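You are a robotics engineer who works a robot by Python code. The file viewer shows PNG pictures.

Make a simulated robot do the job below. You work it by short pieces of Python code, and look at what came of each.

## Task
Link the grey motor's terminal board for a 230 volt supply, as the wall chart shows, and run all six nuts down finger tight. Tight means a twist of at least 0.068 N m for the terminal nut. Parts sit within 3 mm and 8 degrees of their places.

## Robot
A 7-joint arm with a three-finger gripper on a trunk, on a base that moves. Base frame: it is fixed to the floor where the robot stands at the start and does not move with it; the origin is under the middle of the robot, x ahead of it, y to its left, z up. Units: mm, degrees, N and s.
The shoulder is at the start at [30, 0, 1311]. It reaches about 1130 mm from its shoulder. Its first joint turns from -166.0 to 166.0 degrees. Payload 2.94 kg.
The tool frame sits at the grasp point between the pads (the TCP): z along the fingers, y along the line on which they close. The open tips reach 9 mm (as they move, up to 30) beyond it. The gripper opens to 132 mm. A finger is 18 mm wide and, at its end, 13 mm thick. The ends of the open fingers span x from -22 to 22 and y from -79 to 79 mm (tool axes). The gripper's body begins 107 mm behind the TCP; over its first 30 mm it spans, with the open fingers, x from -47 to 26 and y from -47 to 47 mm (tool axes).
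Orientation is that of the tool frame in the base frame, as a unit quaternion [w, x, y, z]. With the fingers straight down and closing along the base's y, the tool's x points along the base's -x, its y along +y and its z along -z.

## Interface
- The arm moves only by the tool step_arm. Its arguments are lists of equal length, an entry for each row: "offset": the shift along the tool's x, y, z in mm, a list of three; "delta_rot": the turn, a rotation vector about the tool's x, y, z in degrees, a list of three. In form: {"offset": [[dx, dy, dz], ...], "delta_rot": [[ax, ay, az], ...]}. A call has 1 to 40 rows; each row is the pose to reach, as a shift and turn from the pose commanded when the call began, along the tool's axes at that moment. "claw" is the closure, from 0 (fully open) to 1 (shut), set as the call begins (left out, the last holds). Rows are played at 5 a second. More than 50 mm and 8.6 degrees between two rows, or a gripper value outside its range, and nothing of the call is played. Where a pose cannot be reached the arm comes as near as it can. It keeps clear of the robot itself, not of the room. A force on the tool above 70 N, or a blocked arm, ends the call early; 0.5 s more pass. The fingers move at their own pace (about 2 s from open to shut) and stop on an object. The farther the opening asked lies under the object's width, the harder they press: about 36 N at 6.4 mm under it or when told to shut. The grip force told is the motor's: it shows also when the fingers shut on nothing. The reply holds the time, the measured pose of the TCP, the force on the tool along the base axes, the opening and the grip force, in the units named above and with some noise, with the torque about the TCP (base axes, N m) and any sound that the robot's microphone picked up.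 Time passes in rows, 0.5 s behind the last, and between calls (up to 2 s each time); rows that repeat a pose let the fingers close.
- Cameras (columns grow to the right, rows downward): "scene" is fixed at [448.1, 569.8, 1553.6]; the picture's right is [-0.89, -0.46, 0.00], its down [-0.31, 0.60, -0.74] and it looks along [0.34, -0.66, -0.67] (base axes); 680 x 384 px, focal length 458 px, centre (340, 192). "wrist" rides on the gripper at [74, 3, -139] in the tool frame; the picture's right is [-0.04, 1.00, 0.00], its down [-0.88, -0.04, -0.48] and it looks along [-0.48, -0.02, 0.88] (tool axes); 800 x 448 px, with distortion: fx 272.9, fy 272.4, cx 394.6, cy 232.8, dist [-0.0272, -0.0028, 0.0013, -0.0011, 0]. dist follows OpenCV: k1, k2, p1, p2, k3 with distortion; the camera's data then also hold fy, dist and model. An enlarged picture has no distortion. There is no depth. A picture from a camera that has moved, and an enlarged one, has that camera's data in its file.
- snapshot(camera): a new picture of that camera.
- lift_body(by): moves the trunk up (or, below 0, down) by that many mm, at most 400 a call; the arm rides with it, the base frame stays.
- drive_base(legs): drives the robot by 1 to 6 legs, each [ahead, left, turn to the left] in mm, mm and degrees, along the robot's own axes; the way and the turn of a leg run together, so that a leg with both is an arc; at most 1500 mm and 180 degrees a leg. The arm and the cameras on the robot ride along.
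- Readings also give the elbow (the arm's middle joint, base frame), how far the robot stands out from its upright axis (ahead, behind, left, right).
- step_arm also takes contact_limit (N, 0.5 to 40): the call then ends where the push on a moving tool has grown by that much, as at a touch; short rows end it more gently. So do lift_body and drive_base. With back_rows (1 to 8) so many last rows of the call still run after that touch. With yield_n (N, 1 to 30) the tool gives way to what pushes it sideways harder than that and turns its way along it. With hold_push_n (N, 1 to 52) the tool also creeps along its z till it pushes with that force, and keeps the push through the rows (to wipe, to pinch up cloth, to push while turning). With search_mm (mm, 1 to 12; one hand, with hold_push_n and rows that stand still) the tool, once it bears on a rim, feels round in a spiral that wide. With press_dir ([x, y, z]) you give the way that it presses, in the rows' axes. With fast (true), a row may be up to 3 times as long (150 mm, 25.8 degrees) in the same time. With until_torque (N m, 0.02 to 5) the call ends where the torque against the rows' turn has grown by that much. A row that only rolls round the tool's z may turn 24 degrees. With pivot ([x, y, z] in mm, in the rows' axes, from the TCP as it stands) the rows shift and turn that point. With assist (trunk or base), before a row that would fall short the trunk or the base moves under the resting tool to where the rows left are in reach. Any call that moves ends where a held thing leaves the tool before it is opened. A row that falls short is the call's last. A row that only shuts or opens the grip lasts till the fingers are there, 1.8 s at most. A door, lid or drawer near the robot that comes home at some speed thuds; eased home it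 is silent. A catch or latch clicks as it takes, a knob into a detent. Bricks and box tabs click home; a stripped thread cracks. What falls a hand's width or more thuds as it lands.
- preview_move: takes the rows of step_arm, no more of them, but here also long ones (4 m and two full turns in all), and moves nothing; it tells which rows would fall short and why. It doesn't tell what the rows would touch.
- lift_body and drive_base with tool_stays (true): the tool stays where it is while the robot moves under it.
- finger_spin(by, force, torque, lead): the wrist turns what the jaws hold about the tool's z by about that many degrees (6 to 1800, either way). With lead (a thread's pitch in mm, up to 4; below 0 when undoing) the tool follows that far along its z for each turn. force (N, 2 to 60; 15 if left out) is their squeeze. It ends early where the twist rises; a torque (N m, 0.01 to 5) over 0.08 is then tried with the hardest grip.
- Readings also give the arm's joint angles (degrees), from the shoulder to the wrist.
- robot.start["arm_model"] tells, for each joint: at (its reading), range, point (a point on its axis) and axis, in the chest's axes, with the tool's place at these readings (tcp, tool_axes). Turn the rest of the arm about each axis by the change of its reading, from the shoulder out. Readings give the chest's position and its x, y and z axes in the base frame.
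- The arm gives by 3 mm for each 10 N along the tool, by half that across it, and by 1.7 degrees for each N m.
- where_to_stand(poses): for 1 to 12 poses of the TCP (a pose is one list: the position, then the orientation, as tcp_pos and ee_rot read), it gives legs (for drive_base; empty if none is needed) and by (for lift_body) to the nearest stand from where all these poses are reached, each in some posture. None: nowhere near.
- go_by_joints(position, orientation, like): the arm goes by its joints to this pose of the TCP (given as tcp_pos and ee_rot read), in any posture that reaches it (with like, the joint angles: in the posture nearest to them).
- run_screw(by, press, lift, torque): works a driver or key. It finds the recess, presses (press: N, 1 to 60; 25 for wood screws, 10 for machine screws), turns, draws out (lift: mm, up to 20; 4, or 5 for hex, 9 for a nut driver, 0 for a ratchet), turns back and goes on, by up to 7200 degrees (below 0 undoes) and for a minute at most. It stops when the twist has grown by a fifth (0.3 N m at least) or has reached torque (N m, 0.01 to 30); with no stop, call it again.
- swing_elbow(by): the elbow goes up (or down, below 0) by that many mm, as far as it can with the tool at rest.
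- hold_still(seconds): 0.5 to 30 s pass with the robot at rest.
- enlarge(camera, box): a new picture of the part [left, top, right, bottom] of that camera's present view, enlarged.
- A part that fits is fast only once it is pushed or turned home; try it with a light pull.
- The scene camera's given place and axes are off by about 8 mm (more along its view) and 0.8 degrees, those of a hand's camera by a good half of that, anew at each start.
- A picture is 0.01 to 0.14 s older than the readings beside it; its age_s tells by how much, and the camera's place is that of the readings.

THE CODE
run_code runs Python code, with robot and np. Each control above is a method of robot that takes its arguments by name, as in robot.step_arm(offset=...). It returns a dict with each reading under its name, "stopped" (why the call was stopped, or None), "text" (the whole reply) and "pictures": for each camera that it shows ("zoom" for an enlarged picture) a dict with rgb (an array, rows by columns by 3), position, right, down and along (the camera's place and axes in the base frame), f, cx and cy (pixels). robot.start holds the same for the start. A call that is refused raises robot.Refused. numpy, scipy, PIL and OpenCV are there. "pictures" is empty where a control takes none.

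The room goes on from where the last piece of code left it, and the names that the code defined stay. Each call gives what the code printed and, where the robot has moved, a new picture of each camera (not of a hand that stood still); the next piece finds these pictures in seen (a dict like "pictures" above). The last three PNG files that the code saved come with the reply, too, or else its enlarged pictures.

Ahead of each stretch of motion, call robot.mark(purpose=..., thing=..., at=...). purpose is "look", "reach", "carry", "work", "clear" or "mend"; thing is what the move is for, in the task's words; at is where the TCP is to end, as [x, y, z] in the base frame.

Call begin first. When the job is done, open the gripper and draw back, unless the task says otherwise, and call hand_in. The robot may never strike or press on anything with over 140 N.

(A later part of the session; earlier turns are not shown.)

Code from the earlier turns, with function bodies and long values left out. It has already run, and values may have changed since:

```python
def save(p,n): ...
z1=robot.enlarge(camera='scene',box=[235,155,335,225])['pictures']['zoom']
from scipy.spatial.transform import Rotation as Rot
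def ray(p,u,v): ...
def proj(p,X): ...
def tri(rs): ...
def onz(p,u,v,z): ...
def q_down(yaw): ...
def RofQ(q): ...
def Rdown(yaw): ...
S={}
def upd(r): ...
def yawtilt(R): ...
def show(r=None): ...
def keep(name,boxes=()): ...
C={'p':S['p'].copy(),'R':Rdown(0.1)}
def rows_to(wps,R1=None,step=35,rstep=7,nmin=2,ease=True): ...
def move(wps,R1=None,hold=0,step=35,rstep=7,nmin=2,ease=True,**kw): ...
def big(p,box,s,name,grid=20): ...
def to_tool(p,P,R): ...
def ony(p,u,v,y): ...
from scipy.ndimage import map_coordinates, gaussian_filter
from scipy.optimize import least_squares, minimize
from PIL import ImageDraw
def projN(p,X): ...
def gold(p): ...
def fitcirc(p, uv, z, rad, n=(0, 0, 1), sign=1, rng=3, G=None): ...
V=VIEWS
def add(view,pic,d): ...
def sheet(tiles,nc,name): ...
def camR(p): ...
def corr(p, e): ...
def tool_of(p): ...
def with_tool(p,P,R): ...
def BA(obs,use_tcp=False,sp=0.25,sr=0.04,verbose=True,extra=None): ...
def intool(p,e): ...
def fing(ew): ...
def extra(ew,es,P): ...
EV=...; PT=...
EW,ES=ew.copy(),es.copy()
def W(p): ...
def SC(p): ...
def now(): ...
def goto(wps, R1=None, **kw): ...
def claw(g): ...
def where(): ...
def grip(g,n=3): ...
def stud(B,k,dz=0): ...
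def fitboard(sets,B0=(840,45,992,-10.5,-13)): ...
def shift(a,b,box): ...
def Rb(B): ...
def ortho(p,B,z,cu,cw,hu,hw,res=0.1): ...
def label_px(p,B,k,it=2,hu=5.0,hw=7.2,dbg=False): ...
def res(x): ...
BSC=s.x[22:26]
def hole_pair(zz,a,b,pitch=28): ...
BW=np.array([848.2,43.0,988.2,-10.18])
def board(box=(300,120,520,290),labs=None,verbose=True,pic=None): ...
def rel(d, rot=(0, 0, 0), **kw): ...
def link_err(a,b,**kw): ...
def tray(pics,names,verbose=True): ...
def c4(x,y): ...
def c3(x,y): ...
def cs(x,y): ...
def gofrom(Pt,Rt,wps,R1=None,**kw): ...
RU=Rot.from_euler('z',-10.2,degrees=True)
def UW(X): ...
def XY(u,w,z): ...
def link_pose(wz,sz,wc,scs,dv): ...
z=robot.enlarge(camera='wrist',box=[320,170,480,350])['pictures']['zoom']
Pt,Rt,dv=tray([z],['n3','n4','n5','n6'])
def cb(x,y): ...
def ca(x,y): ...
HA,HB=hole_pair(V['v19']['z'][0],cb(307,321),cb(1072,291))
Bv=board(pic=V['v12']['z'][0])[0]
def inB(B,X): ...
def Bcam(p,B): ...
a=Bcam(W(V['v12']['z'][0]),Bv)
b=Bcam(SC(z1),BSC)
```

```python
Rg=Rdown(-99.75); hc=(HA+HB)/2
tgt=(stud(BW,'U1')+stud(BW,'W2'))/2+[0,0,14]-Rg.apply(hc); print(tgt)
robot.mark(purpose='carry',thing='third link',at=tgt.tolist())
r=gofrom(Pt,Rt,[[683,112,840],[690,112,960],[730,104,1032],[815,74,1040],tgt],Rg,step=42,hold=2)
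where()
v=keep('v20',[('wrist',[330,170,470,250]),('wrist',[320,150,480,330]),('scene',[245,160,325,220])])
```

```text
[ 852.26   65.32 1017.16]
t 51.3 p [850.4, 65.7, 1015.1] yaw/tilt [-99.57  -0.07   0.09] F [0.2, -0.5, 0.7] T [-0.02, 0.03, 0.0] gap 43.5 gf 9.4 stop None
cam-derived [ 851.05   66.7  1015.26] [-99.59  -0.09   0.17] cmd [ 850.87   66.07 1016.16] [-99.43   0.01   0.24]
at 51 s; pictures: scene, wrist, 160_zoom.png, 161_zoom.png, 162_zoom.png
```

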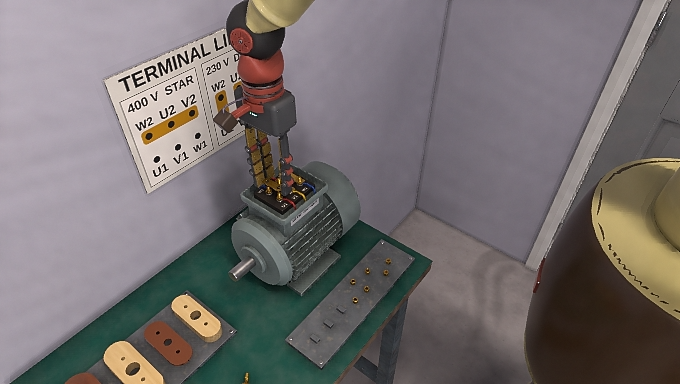

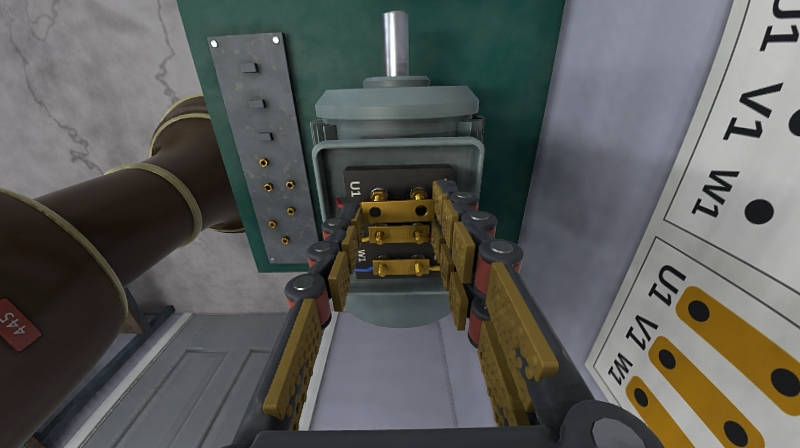

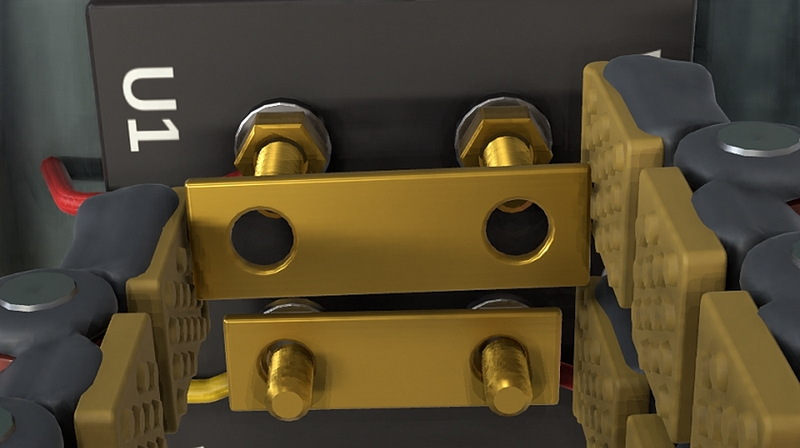

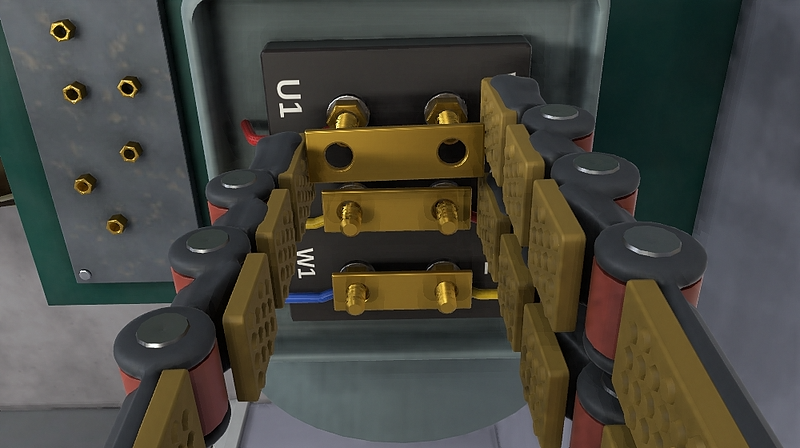

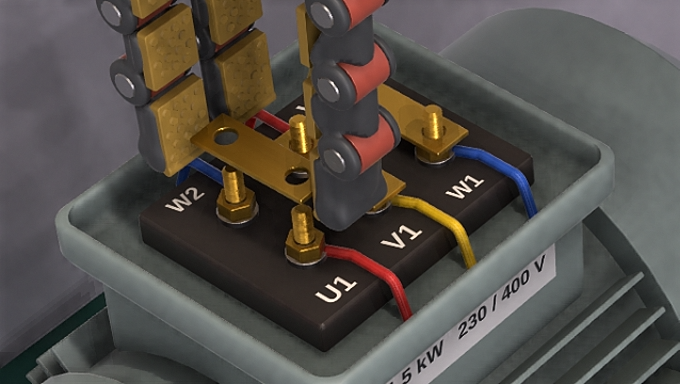

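```python
print('link shift',shift(V['v19']['z'][0],V['v20']['z'][0],(215,225,310,280)))
HN,HF=HA,HB
d,ang=link_err('U1','W2',box=(325,170,475,285),labs=['U1','W1'])
B,P,R,z=board(box=(325,170,475,285),labs=['U1','W1'])
print(projN(W(V['v20']['z'][0]),[stud(B,'V1'),stud(B,'U2')]))
big(V['v20']['z'][0],(220,300,580,440),4,'a.png')
```

```text
link shift [0.14 0.15]
labels ['U1', 'W1'] B [847.38  43.51 987.9  -10.15] res mm 0.004111659044473468
studs [  4.58 -13.43  27.39] [ 4.31 14.57 27.34] delta [-0.87  0.59 12.41] ang 0.99
labels ['U1', 'W1'] B [847.38  43.51 987.9  -10.15] res mm 0.004208923816301957
[[286.47 404.95]
 [508.92 400.35]]
at 51 s; pictures: a.png
```

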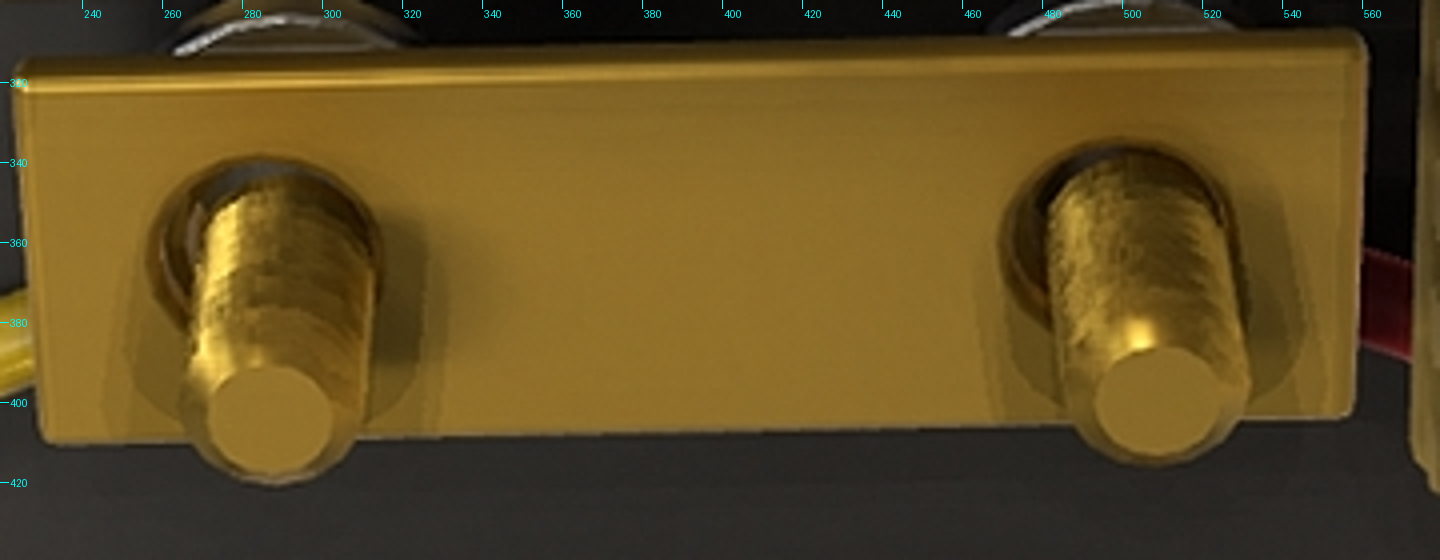

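```python
r=rel([d[0],d[1]-0.09,d[2]-3.0],(0,0,ang),step=8,hold=1)
d,ang=link_err('U1','W2',box=(325,175,475,295),labs=['U1','W1'])
if np.hypot(d[0],d[1])<0.8:
    r=move([C['p']+C['R'].apply([0.6*d[0],0.6*d[1],1.0]),C['p']+C['R'].apply([0.6*d[0],0.6*d[1],d[2]+5.5])],step=3,contact_limit=4)
    d,ang=link_err('U1','W2',box=(325,175,475,295),labs=['U1','W1'])
z=robot.enlarge(camera='scene',box=[245,160,325,220])
```

```text
t 52.3 p [851.3, 65.3, 1004.9] yaw/tilt [-100.46   -0.23    0.1 ] F [0.5, -0.2, -0.7] T [0.01, 0.03, 0.02] gap 43.5 gf 9.5 stop None
labels ['U1', 'W1'] B [846.83  44.58 988.98 -10.17] res mm 0.0035334255490772
studs [  5.82 -14.08  17.07] [ 5.96 13.92 16.93] delta [ 0.57 -0.07  2.04] ang 0.14
t 53.9 p [850.3, 65.1, 998.6] yaw/tilt [-100.46   -0.23    0.1 ] F [0.4, -0.6, -0.6] T [0.06, 0.02, -0.01] gap 43.5 gf 9.5 stop None
labels ['W1'] B [847.51  43.41 988.14 -10.18] res mm 0.0007629616414313876
studs [  5.4  -14.18  10.7 ] [ 5.49 13.82 10.54] delta [ 0.13 -0.16 -4.34] ang 0.24
at 54 s; pictures: scene, wrist, 167_zoom.png, 169_zoom.png, 170_zoom.png
```

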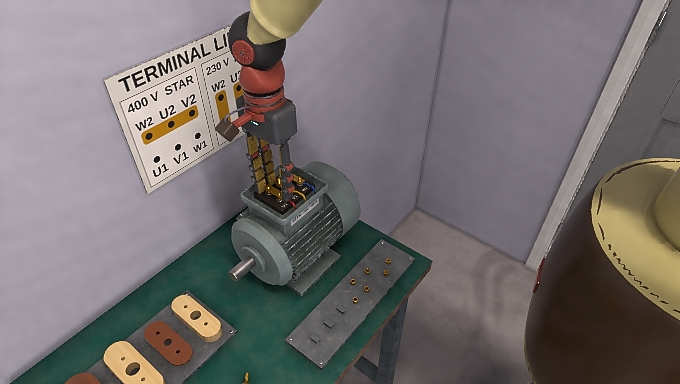

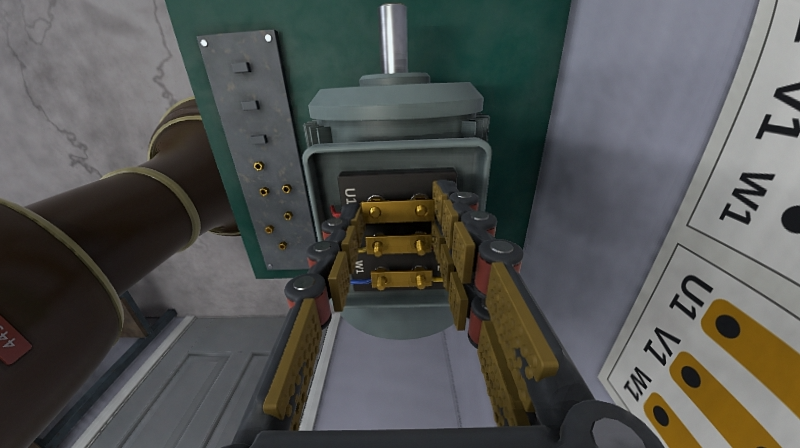

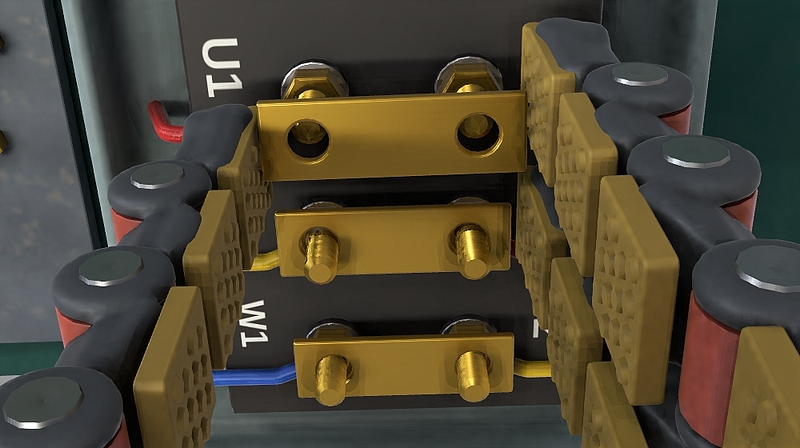

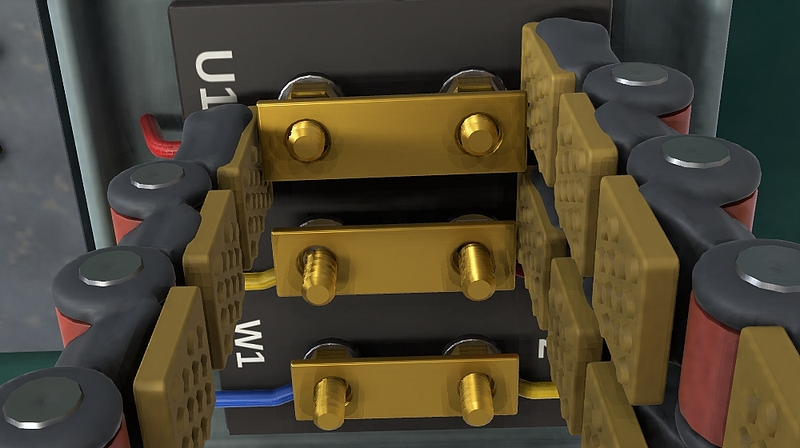

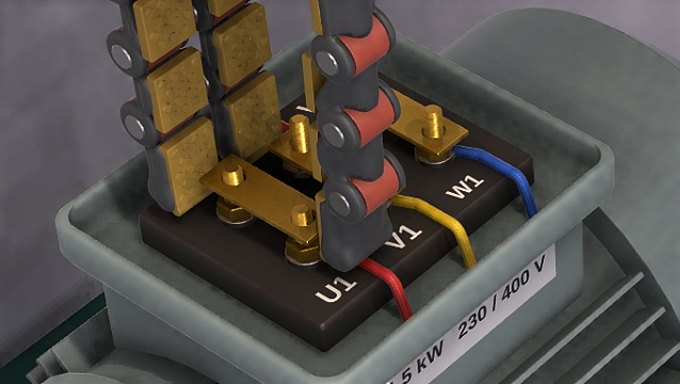

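```python
import time
t0=time.time()
robot.mark(purpose='clear',thing='third link',at=[851,65,1030])
r=grip(50,2)
r=move([C['p']+[0,0,32]],step=16,ease=False)
print('wall',time.time()-t0)
v=keep('v21',[('wrist',[325,150,475,275]),('scene',[250,160,330,220])])
B,P,R,z=board(pic=V['v21']['z'][0])
pw=W(V['v21']['wrist'])
print('table far edge',inB(B,onz(W(V['v20']['wrist']),545,150,768)),inB(B,onz(W(V['v20']['wrist']),563,10,768)))
# hexagon of each nut: across flats and angle
def hexfit(p,X,G=None):
    G=p['rgb'].astype(float); G=gaussian_filter(G[...,0]-G[...,2],0.7)
    def sc(a):
        ph=np.radians(a[0])+np.arange(6)*np.pi/3; n=np.c_[np.cos(ph),np.sin(ph),0*ph]; t=np.c_[-np.sin(ph),np.cos(ph),0*ph]; v=0
        cam=(p['position']-X)
        for i in range(6):
            dz=0 if n[i]@cam<0 else -a[2]
            Q=X+n[i]*a[1]/2+np.outer(np.linspace(-2.2,2.2,9),t[i])+[0,0,dz]
            v+=np.mean(map_coordinates(G,projN(p,Q-0.25*n[i]).T[::-1],order=1)-map_coordinates(G,projN(p,Q+0.25*n[i]).T[::-1],order=1))
        return -v
    b=min((sc([a,w,8]),a,w) for a in range(0,60,3) for w in(9.6,10,10.4))
    return minimize(sc,[b[1],b[2],8],method='Nelder-Mead',options={'initial_simplex':np.array([b[1],b[2],8])+np.r_[[[0,0,0]],np.diag([2,.2,.5])]}).x
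HEX={}
for i in range(1,7):
    k='n%d'%i; a=hexfit(corr(V['v3']['z'][0],EW+EV['v3']),PT[k]); b=hexfit(corr(V['v4']['z'][1],EW+EV['v4']),PT[k]); print(k,a,b); HEX[k]=a[0]
```

```text
t 54.9 p [849.6, 64.6, 998.4] yaw/tilt [-100.39   -0.41   -0.04] F [-0.6, -0.1, -0.2] T [-0.02, -0.01, 0.02] gap 50.0 gf 0.1 stop None
t 55.8 p [851.0, 64.9, 1032.1] yaw/tilt [-100.39   -0.32    0.03] F [-0.3, 1.3, 0.2] T [0.0, -0.01, -0.01] gap 50.0 gf 0.0 stop None
wall 1.3032841682434082
labels ['W1', 'U1'] B [847.04  42.66 987.65 -10.18] res mm 0.0037367550983363933
table far edge [ 205.31   17.14 -219.65] [ 192.93  175.98 -219.65]
n1 [29.08  9.88  7.84] [29.22  9.87  7.67]
n2 [29.79  9.95  7.55] [29.75  9.94  7.62]
n3 [6.93 9.98 7.57] [7.62 9.87 7.69]
n4 [12.17 10.04  7.41] [12.14  9.87  7.77]
n5 [47.27  9.95  7.07] [47.34  9.93  7.64]
n6 [26.03  9.88  6.49] [25.31  9.91  7.65]
at 56 s; pictures: scene, wrist, 175_zoom.png, 176_zoom.png
```

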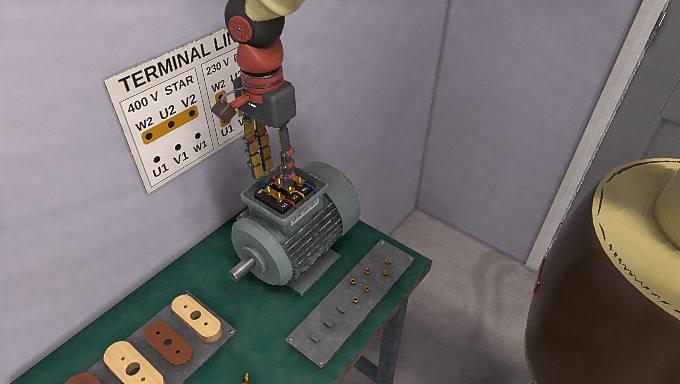

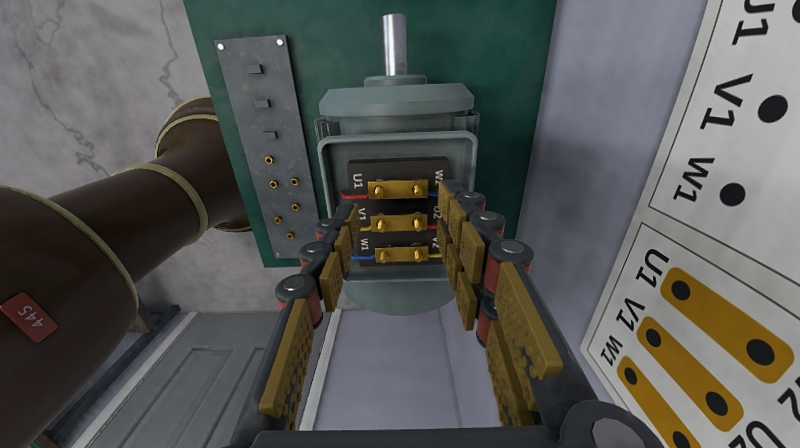

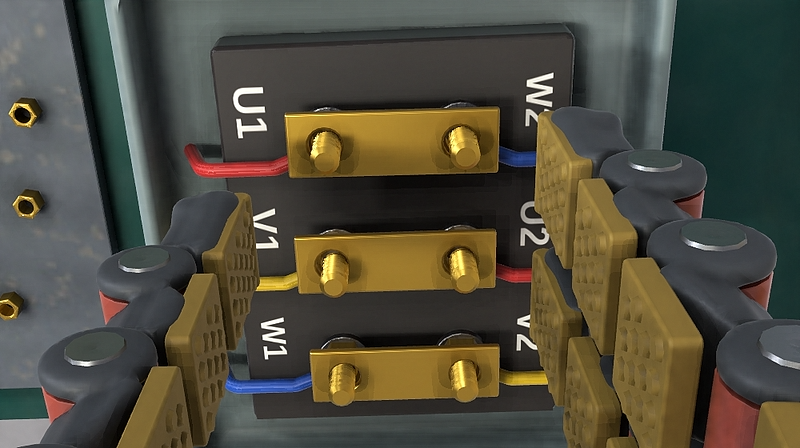

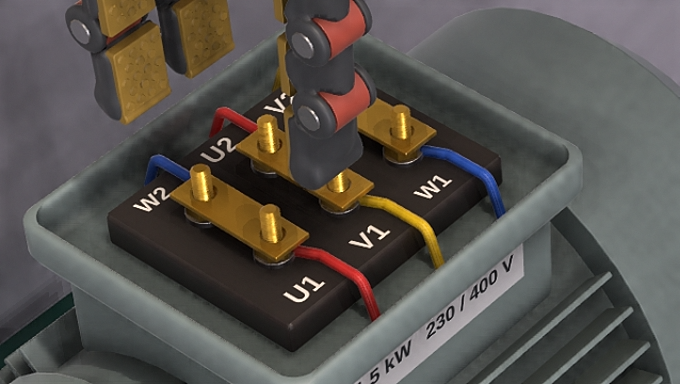

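```python
def rectdist(q,x0,x1,y0,y1): return np.hypot(max(x0-q[0],0,q[0]-x1),max(y0-q[1],0,q[1]-y1))
blk=[XY(u,w,0) for u in np.linspace(-9,9,7) for w in(-44.8,-34.6)]
def clear(k,yaw,left,g=17):
    R=Rdown(yaw); out=[]
    for X,rad in [(PT[j],5.8) for j in left if j!=k]+[(b,0) for b in blk]:
        q=R.inv().apply(X-PT[k]); q[1]+=0.9
        out.append(min(rectdist(q,-22.5,22.5,g/2,g/2+13),rectdist(q,-9.5,9.5,-g/2-13,-g/2))-rad)
    return min(out)
left=['n%d'%i for i in range(1,7)]
for k in left: print(k,[(round(y,1),round(clear(k,y,left),1)) for y in (HEX[k]-30+60*np.arange(-2,3))])
def nutyaw(k,near): 
    y=HEX[k]-30; return y+60*round((near-y)/60)
k='n3'; yaw=nutyaw(k,-22); t=PT[k]+[0,0,40]-Rdown(yaw).apply([0,0.5,0]); print(yaw,t)
robot.mark(purpose='reach',thing='first nut',at=t.tolist())
r=goto([[790,52,1045],[705,25,1020],[681,12,910],t],Rdown(yaw),claw=claw(17),step=42,rstep=8.2,hold=1)
v=keep('v22',[('wrist',[300,140,520,270])])
Pt,Rt,dv=tray(V['v22']['z'],left)
```

```text
n1 [(np.float64(-120.9), np.float64(7.0)), (np.float64(-60.9), np.float64(2.7)), (np.float64(-0.9), np.float64(4.3)), (np.float64(59.1), np.float64(-3.5)), (np.float64(119.1), np.float64(11.8))]
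n2 [(np.float64(-120.2), np.float64(-3.8)), (np.float64(-60.2), np.float64(12.1)), (np.float64(-0.2), np.float64(2.6)), (np.float64(59.8), np.float64(7.2)), (np.float64(119.8), np.float64(2.6))]
n3 [(np.float64(-143.1), np.float64(16.0)), (np.float64(-83.1), np.float64(8.2)), (np.float64(-23.1), np.float64(9.1)), (np.float64(36.9), np.float64(6.4)), (np.float64(96.9), np.float64(11.3))]
n4 [(np.float64(-137.8), np.float64(6.7)), (np.float64(-77.8), np.float64(2.8)), (np.float64(-17.8), np.float64(8.6)), (np.float64(42.2), np.float64(-2.4)), (np.float64(102.2), np.float64(4.6))]
n5 [(np.float64(-102.7), np.float64(5.8)), (np.float64(-42.7), np.float64(-2.4)), (np.float64(17.3), np.float64(4.3)), (np.float64(77.3), np.float64(4.0)), (np.float64(137.3), np.float64(6.0))]
n6 [(np.float64(-124.0), np.float64(5.2)), (np.float64(-64.0), np.float64(0.0)), (np.float64(-4.0), np.float64(5.8)), (np.float64(56.0), np.float64(3.5)), (np.float64(116.0), np.float64(-0.3))]
-23.06681966734535 [678.47  10.52 824.08]
t 59.7 p [678.3, 10.2, 822.2] yaw/tilt [-23.32   0.25   0.07] F [-0.3, 0.4, -0.3] T [0.01, 0.01, 0.01] gap 17.3 gf 0.1 stop None
['n1', 'n2', 'n3', 'n4', 'n5'] corr [0.9  0.33 1.16] res [0.12 0.04 0.02 0.06 0.06] tool [678.43  10.15 822.87] [-23.63   0.1    0.09]
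at 60 s; pictures: scene, wrist, 181_zoom.png
```

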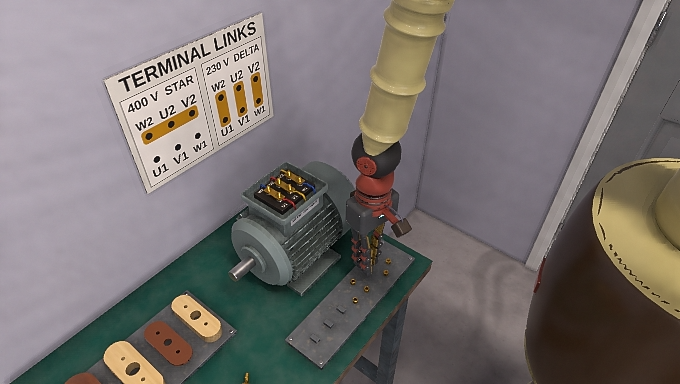

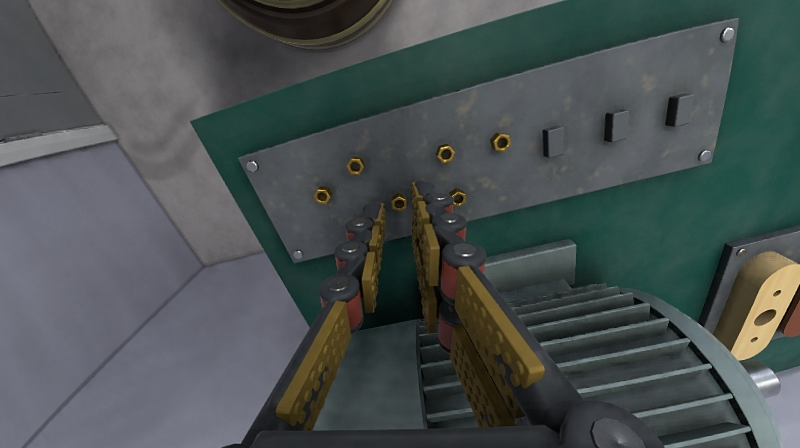

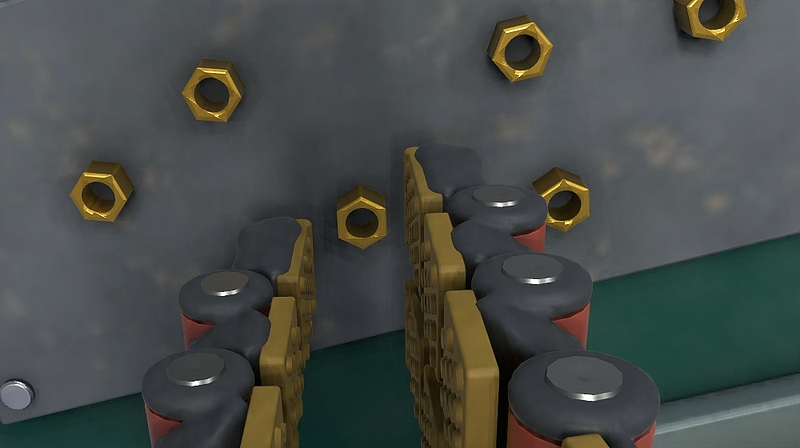

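```python
t=PT[k]-Rdown(yaw).apply([0,0.5,0]); t[2]=799.6
robot.mark(purpose='reach',thing='first nut',at=t.tolist())
r=gofrom(Pt,Rt,[[t[0],t[1],808],t],Rdown(yaw),step=9,hold=1,contact_limit=6)
v=keep('v23',[('wrist',[290,150,530,290]),('wrist',[335,170,465,265]),('scene',[345,255,395,300])])
Pt,Rt,dv=tray(V['v23']['z'][:1],left); print('nut in tool',Rt.inv().apply(PT[k]-Pt))
```

```text
t 61.1 p [678.2, 10.6, 800.2] yaw/tilt [-22.49   0.     0.  ] F [-0.3, 0.3, 0.1] T [0.0, -0.02, -0.02] gap 17.3 gf 0.0 stop None
['n1', 'n2', 'n3', 'n4', 'n5'] corr [-0.05  0.09  0.35] res [0.04 0.06 0.01 0.11 0.06] tool [678.22  10.82 800.12] [-22.49  -0.07   0.01]
nut in tool [-0.37  0.32 16.04]
at 61 s; pictures: scene, wrist, 185_zoom.png, 186_zoom.png, 187_zoom.png
```

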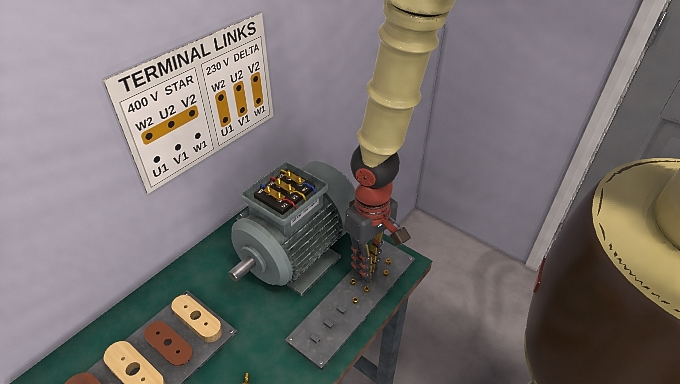

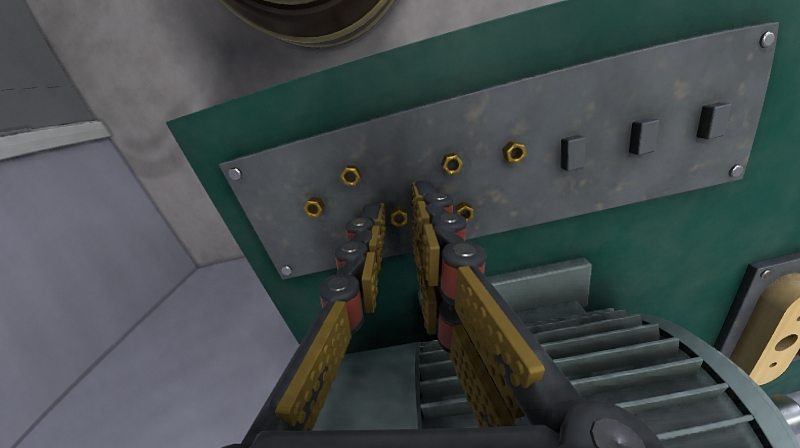

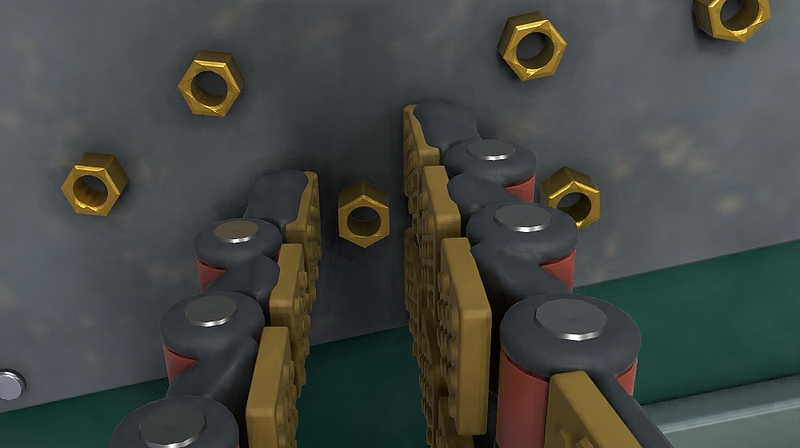

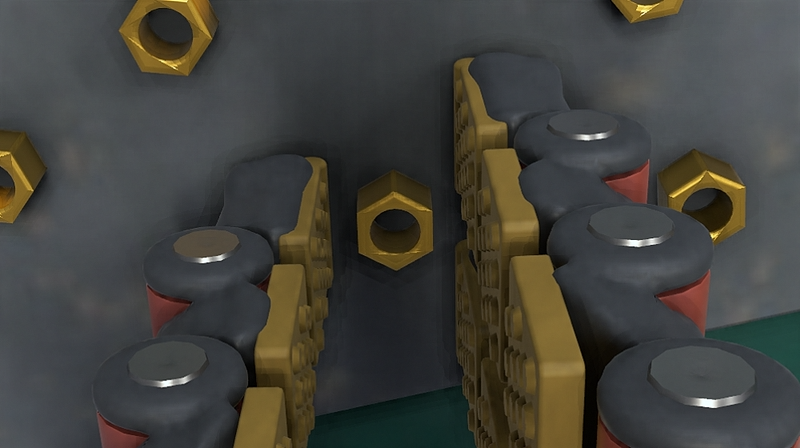

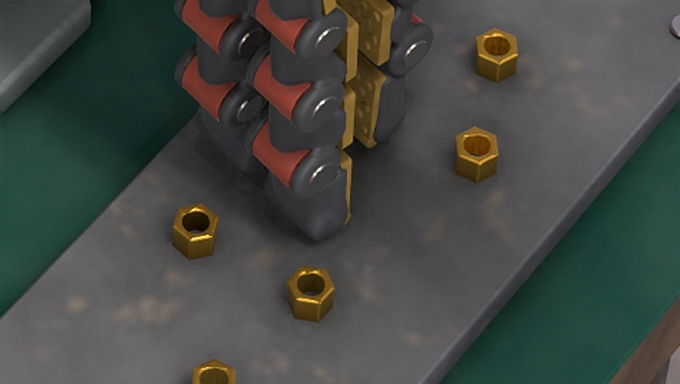

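```python
p=W(V['v23']['z'][1]); p['position']=p['position']+dv; q=SC(V['v23']['z'][2])
for a,b in[((325,158),(371,148)),((456,59),(350,225))]:
    X,e=tri([ray(p,*a),ray(q,*b)]); print(Rt.inv().apply(X-Pt),e)
print(projN(q,[PT['n4'],PT['n5'],PT['n2']]))
r=grip(3.5,2)
v=keep('v24',[('wrist',[350,175,450,255]),('scene',[345,255,395,300])])
```

```text
[ 9.2  -8.68 20.03] [0.4240555202921194, 0.4240555202919632]
[20.94  8.87 24.02] [0.5368693119939237, 0.5368693119938432]
[[194.91 221.69]
 [310.   283.93]
 [476.03 145.13]]
t 62.2 p [677.5, 11.4, 798.8] yaw/tilt [-22.48  -0.13  -0.09] F [-0.1, -0.2, 0.6] T [0.02, 0.02, 0.04] gap 7.2 gf 26.9 stop None
at 62 s; pictures: scene, wrist, 191_zoom.png, 192_zoom.png
```

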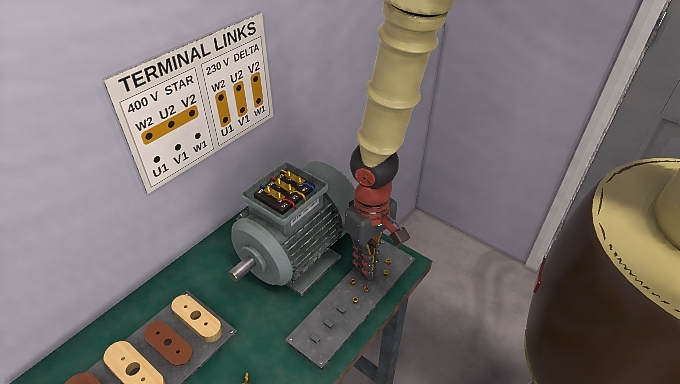

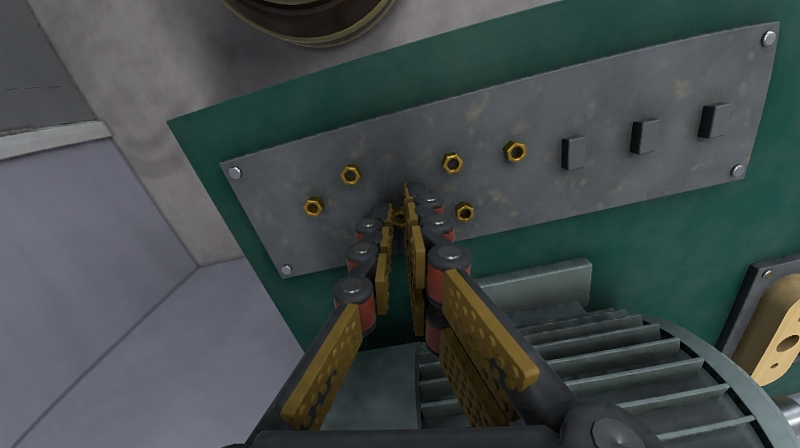

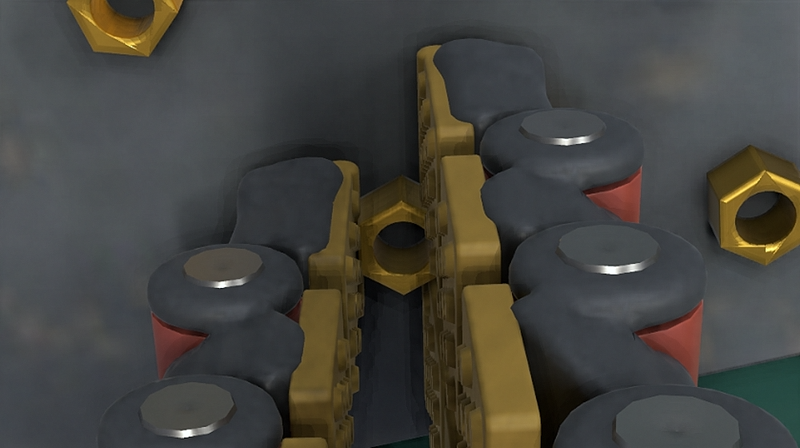

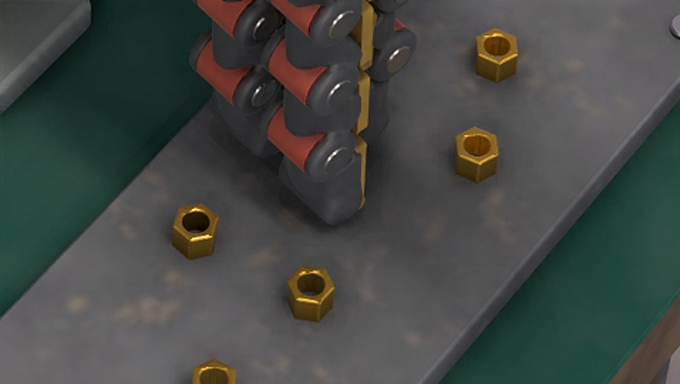

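```python
NB=(350,175,450,255)
def nutfit(z,ztop=16.0,uv=(401,243),show_=True,rng=8):
    t=intool(z,EW); c,rr,Q=fitcirc(t,uv,ztop,3.22,rng=rng); X=onz(t,*c,ztop)
    print('nut hole',X,'r',round(rr,2))
    if show_:
        im=big(z,(340,160,460,310),6,'a.png'); d=ImageDraw.Draw(im)
        ph=np.radians(np.arange(6)*60); 
        for dz,col in((0,(255,0,0)),(8,(0,255,0))):
            for q in projN(t,X+np.c_[5.7*np.cos(ph),5.7*np.sin(ph),np.full(6,dz)]):
                x,y=(q-[340,160]+.5)*6; d.ellipse([x-3,y-3,x+3,y+3],outline=col)
        for q in Q[::2]:
            x,y=(q-[340,160]+.5)*6; d.ellipse([x-1,y-1,x+1,y+1],outline=(0,255,255))
        im.save('a.png')
    return X
z=robot.enlarge(camera='wrist',box=[290,150,530,290])['pictures']['zoom']
Pt,Rt,dv=tray([z],['n1','n2','n4','n5']); ZT=Rt.inv().apply(PT[k]-Pt)[2]; print('nut top z in tool',ZT)
NX=nutfit(V['v24']['z'][0],ZT)
left.remove(k)
Rg=Rdown(80); tgt=stud(BW,'U2')+[0,0,8+9]-Rg.apply(NX); print(tgt)
robot.mark(purpose='carry',thing='first nut',at=tgt.tolist())
off,rot,_,_=rows_to([[678,11,840],[686,13,960],[730,20,1036],[825,35,1042],tgt],Rg,step=42,rstep=8.2)
print(robot.preview_move(offset=off,delta_rot=rot)['text'])
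r=gofrom(Pt,Rt,[[678,11,840],[686,13,960],[730,20,1036],[825,35,1042],tgt],Rg,step=42,rstep=8.2,hold=2)
print(r['joint angles'])
v=keep('v25',[('wrist',list(NB)),('wrist',[300,130,500,270])])
```

```text
['n1', 'n2', 'n4', 'n5'] corr [ 0.58  1.26 -0.08] res [0.02 0.02 0.02 0.04] tool [678.67  10.69 800.14] [-22.51  -0.13  -0.24]
nut top z in tool 16.062046727938707
nut hole [-0.7   1.27 16.06] r 3.33
[ 863.11   39.61 1021.26]
every row is in reach
t 66.4 p [863.0, 39.4, 1020.2] yaw/tilt [79.61  0.26  0.22] F [0.5, 1.3, 0.3] T [0.01, -0.02, -0.02] gap 7.2 gf 27.0 stop None
[-3.4, 34.9, 26.8, 75.7, 0.5, 42.0, -76.7]
at 66 s; pictures: scene, wrist, a.png
```

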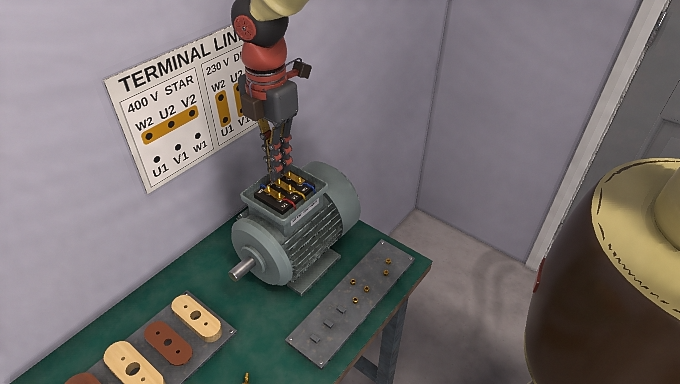

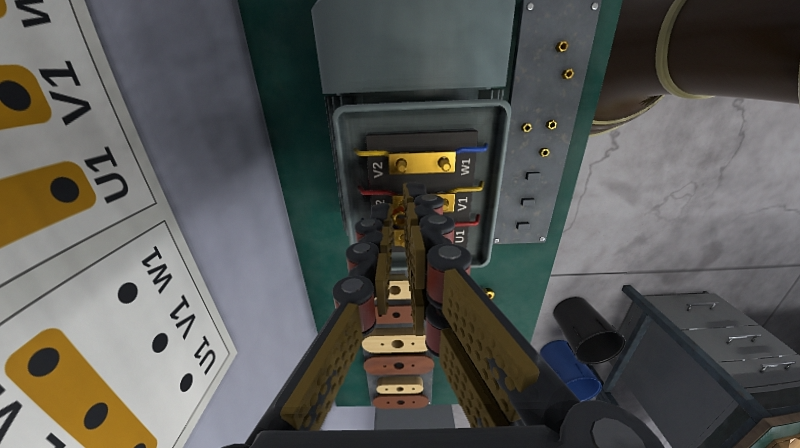

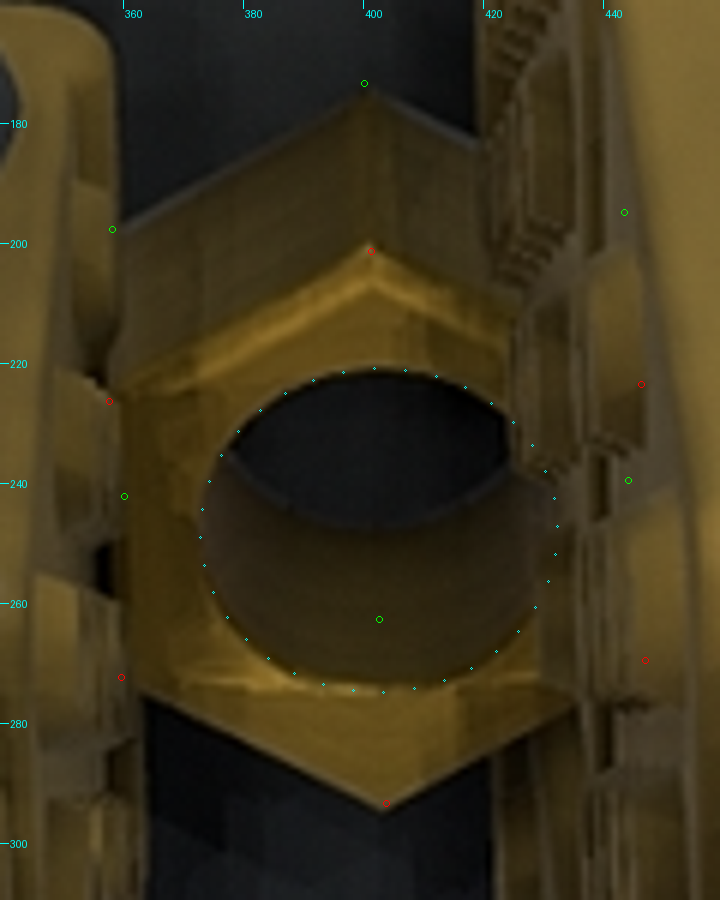

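```python
NX2=nutfit(V['v25']['z'][0],ZT)
def nut_err(k,NX,box=(310,130,510,270),**kw):
    B,P,R,z=board(box=box,**kw); s=R.inv().apply(stud(B,k)-P); d=s-NX-[0,0,8]
    print(k,'in tool',s,'delta (z: gap under nut)',d,'tilt',np.round(yawtilt(R),2)); return d
d=nut_err('U2',NX2)
z=robot.enlarge(camera='scene',box=[250,160,330,220])
```

```text
nut hole [-0.79  1.3  16.06] r 3.37
labels ['W1', 'V1', 'U1', 'V2'] B [848.4   44.45 987.36 -10.21] res mm 0.06505802969127407
U2 in tool [-1.42  3.42 33.11] delta (z: gap under nut) [-0.63  2.12  9.05] tilt [79.61  0.21  0.29]
at 66 s; pictures: a.png
```

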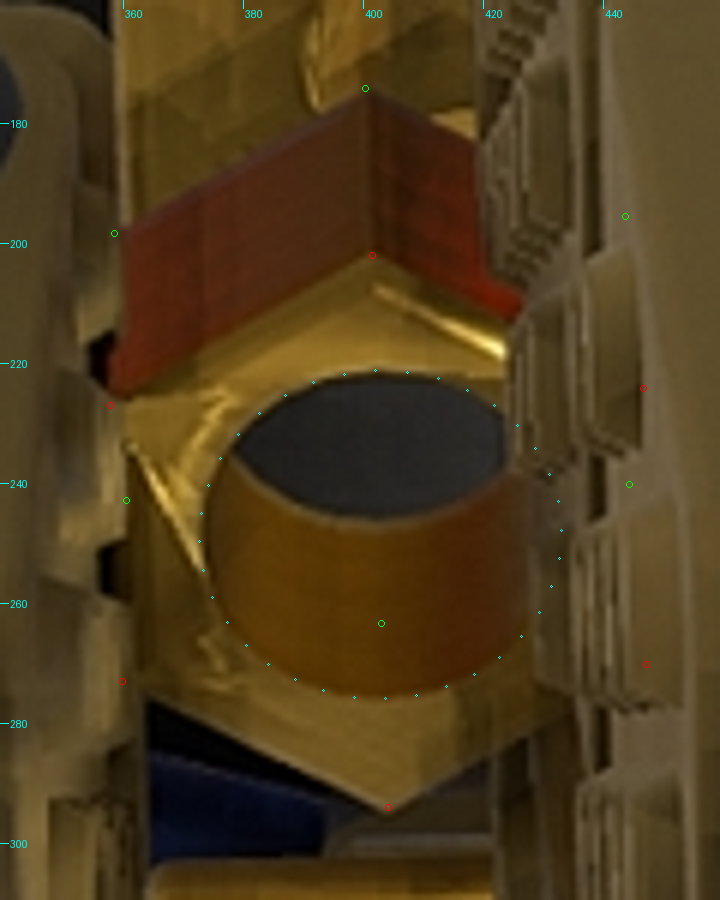

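```python
r=rel([d[0],d[1],d[2]-1.5],step=6,hold=1)
d=nut_err('U2',NX)
z=robot.enlarge(camera='wrist',box=list(NB)); z=robot.enlarge(camera='scene',box=[255,160,315,205])
```

```text
t 67.5 p [861.8, 42.4, 1014.5] yaw/tilt [79.61  0.26  0.22] F [1.0, -0.2, -0.5] T [0.02, 0.0, -0.01] gap 7.2 gf 27.6 stop None
labels ['W1', 'V1', 'V2'] B [846.3   43.85 987.94 -10.21] res mm 0.03467132733498548
U2 in tool [-0.88  1.54 25.4 ] delta (z: gap under nut) [-0.17  0.27  1.34] tilt [79.58  0.19  0.26]
at 68 s; pictures: scene, wrist, 204_zoom.png, 205_zoom.png, 206_zoom.png
```

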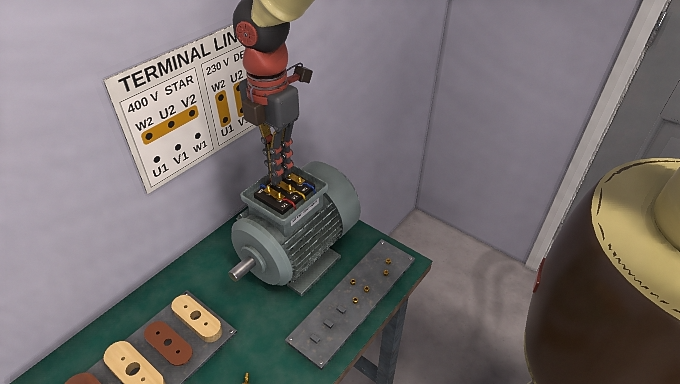

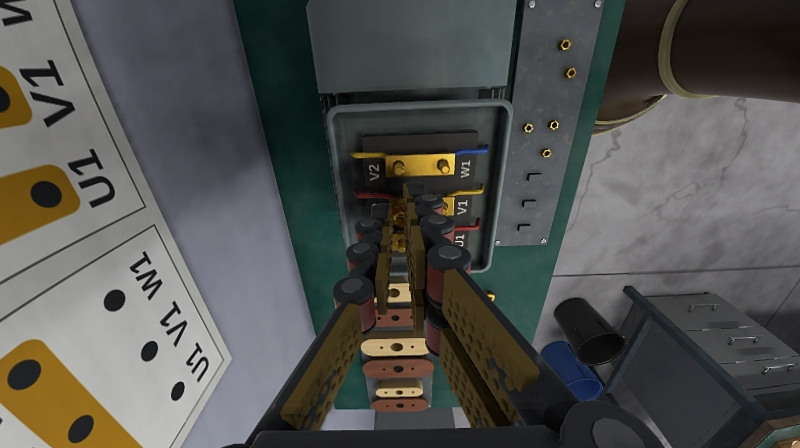

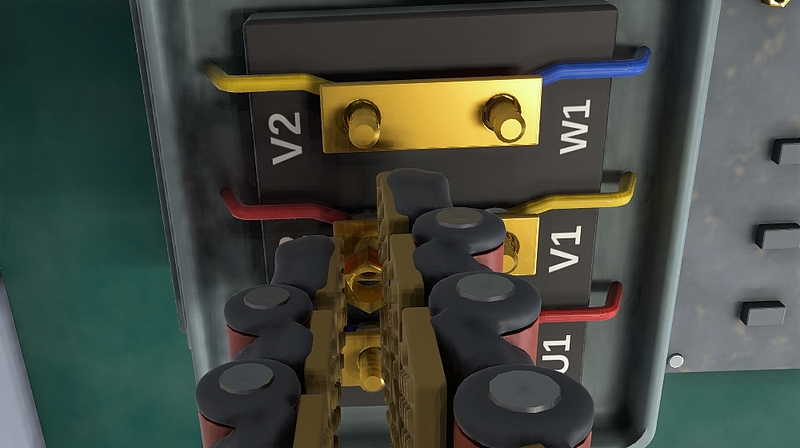

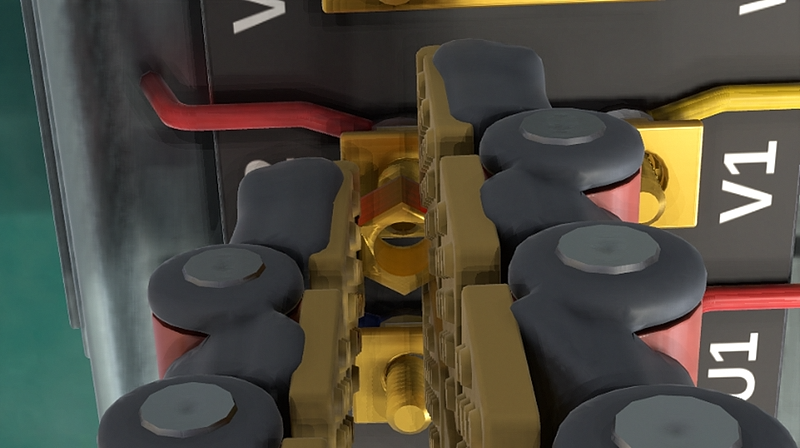

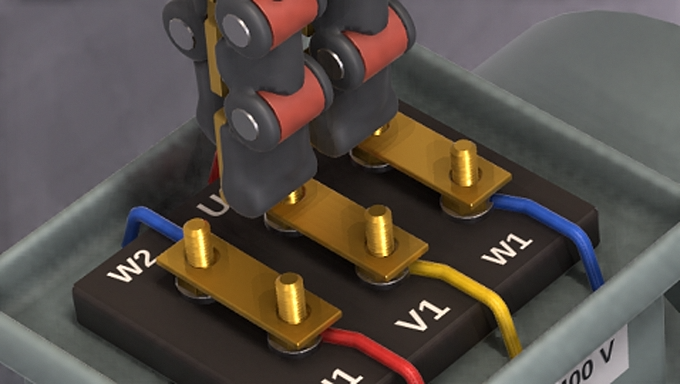

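```python
robot.mark(purpose='carry',thing='first nut',at=(S['p']-[0,0,4]).tolist())
r=rel([-0.1,0.2,5.5],step=0.7,ease=False,contact_limit=3.5)
print(r['text'])
d=nut_err('U2',NX)
z=robot.enlarge(camera='wrist',box=list(NB))['pictures']['zoom']; nutfit(z,ZT)
```

```text
t 70.1 p [861.9, 40.9, 1006.1] yaw/tilt [79.61  0.43  0.21] F [2.7, -0.4, -1.0] T [-0.02, -0.07, -0.02] gap 7.2 gf 27.2 stop stopped in row 8: the force on the tool changed by as much as was asked; the commanded pose now lies on the row's line, as far along as the tool got
time_s: 70.1
tcp_pos: [861.9, 40.9, 1006.1]
ee_rot: [0.004, -0.64, 0.768, -0.001]
wrist_force: [2.7, -0.4, -1.0]
wrist_torque: [-0.02, -0.07, -0.02]
finger_gap: 7.2
grasp_force: 27.2
joint angles: [-3.5, 35.5, 27.5, 75.8, 0.4, 40.4, -76.5]
elbow: [549.4, 19.3, 1564.3]
joints allow a turn about the tool's z of: [240.0, -90.0]
trunk travel left (down, up): [-381.0, 159.0]
robot x, y, heading: [172.8, -0.4, 0.1]
stands out: [742.0, 279.0, 273.0, 270.0]
chest position: [180.9, 0.8, 1316.8]
chest axes: [[1.0, -0.0014, -0.0065], [0.0014, 1.0, -0.0012], [0.0065, 0.0012, 1.0]]
stopped in row 8: the force on the tool changed by as much as was asked; the commanded pose now lies on the row's line, as far along as the tool got
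labels ['W1', 'V1', 'V2'] B [847.03  45.05 988.02 -10.23] res mm 0.03550752886082349
U2 in tool [-0.97  1.4  18.97] delta (z: gap under nut) [-0.27  0.12 -5.1 ] tilt [79.59  0.44  0.24]
nut hole [-0.65  1.24 16.06] r 3.3
at 70 s; pictures: scene, wrist, a.png
```

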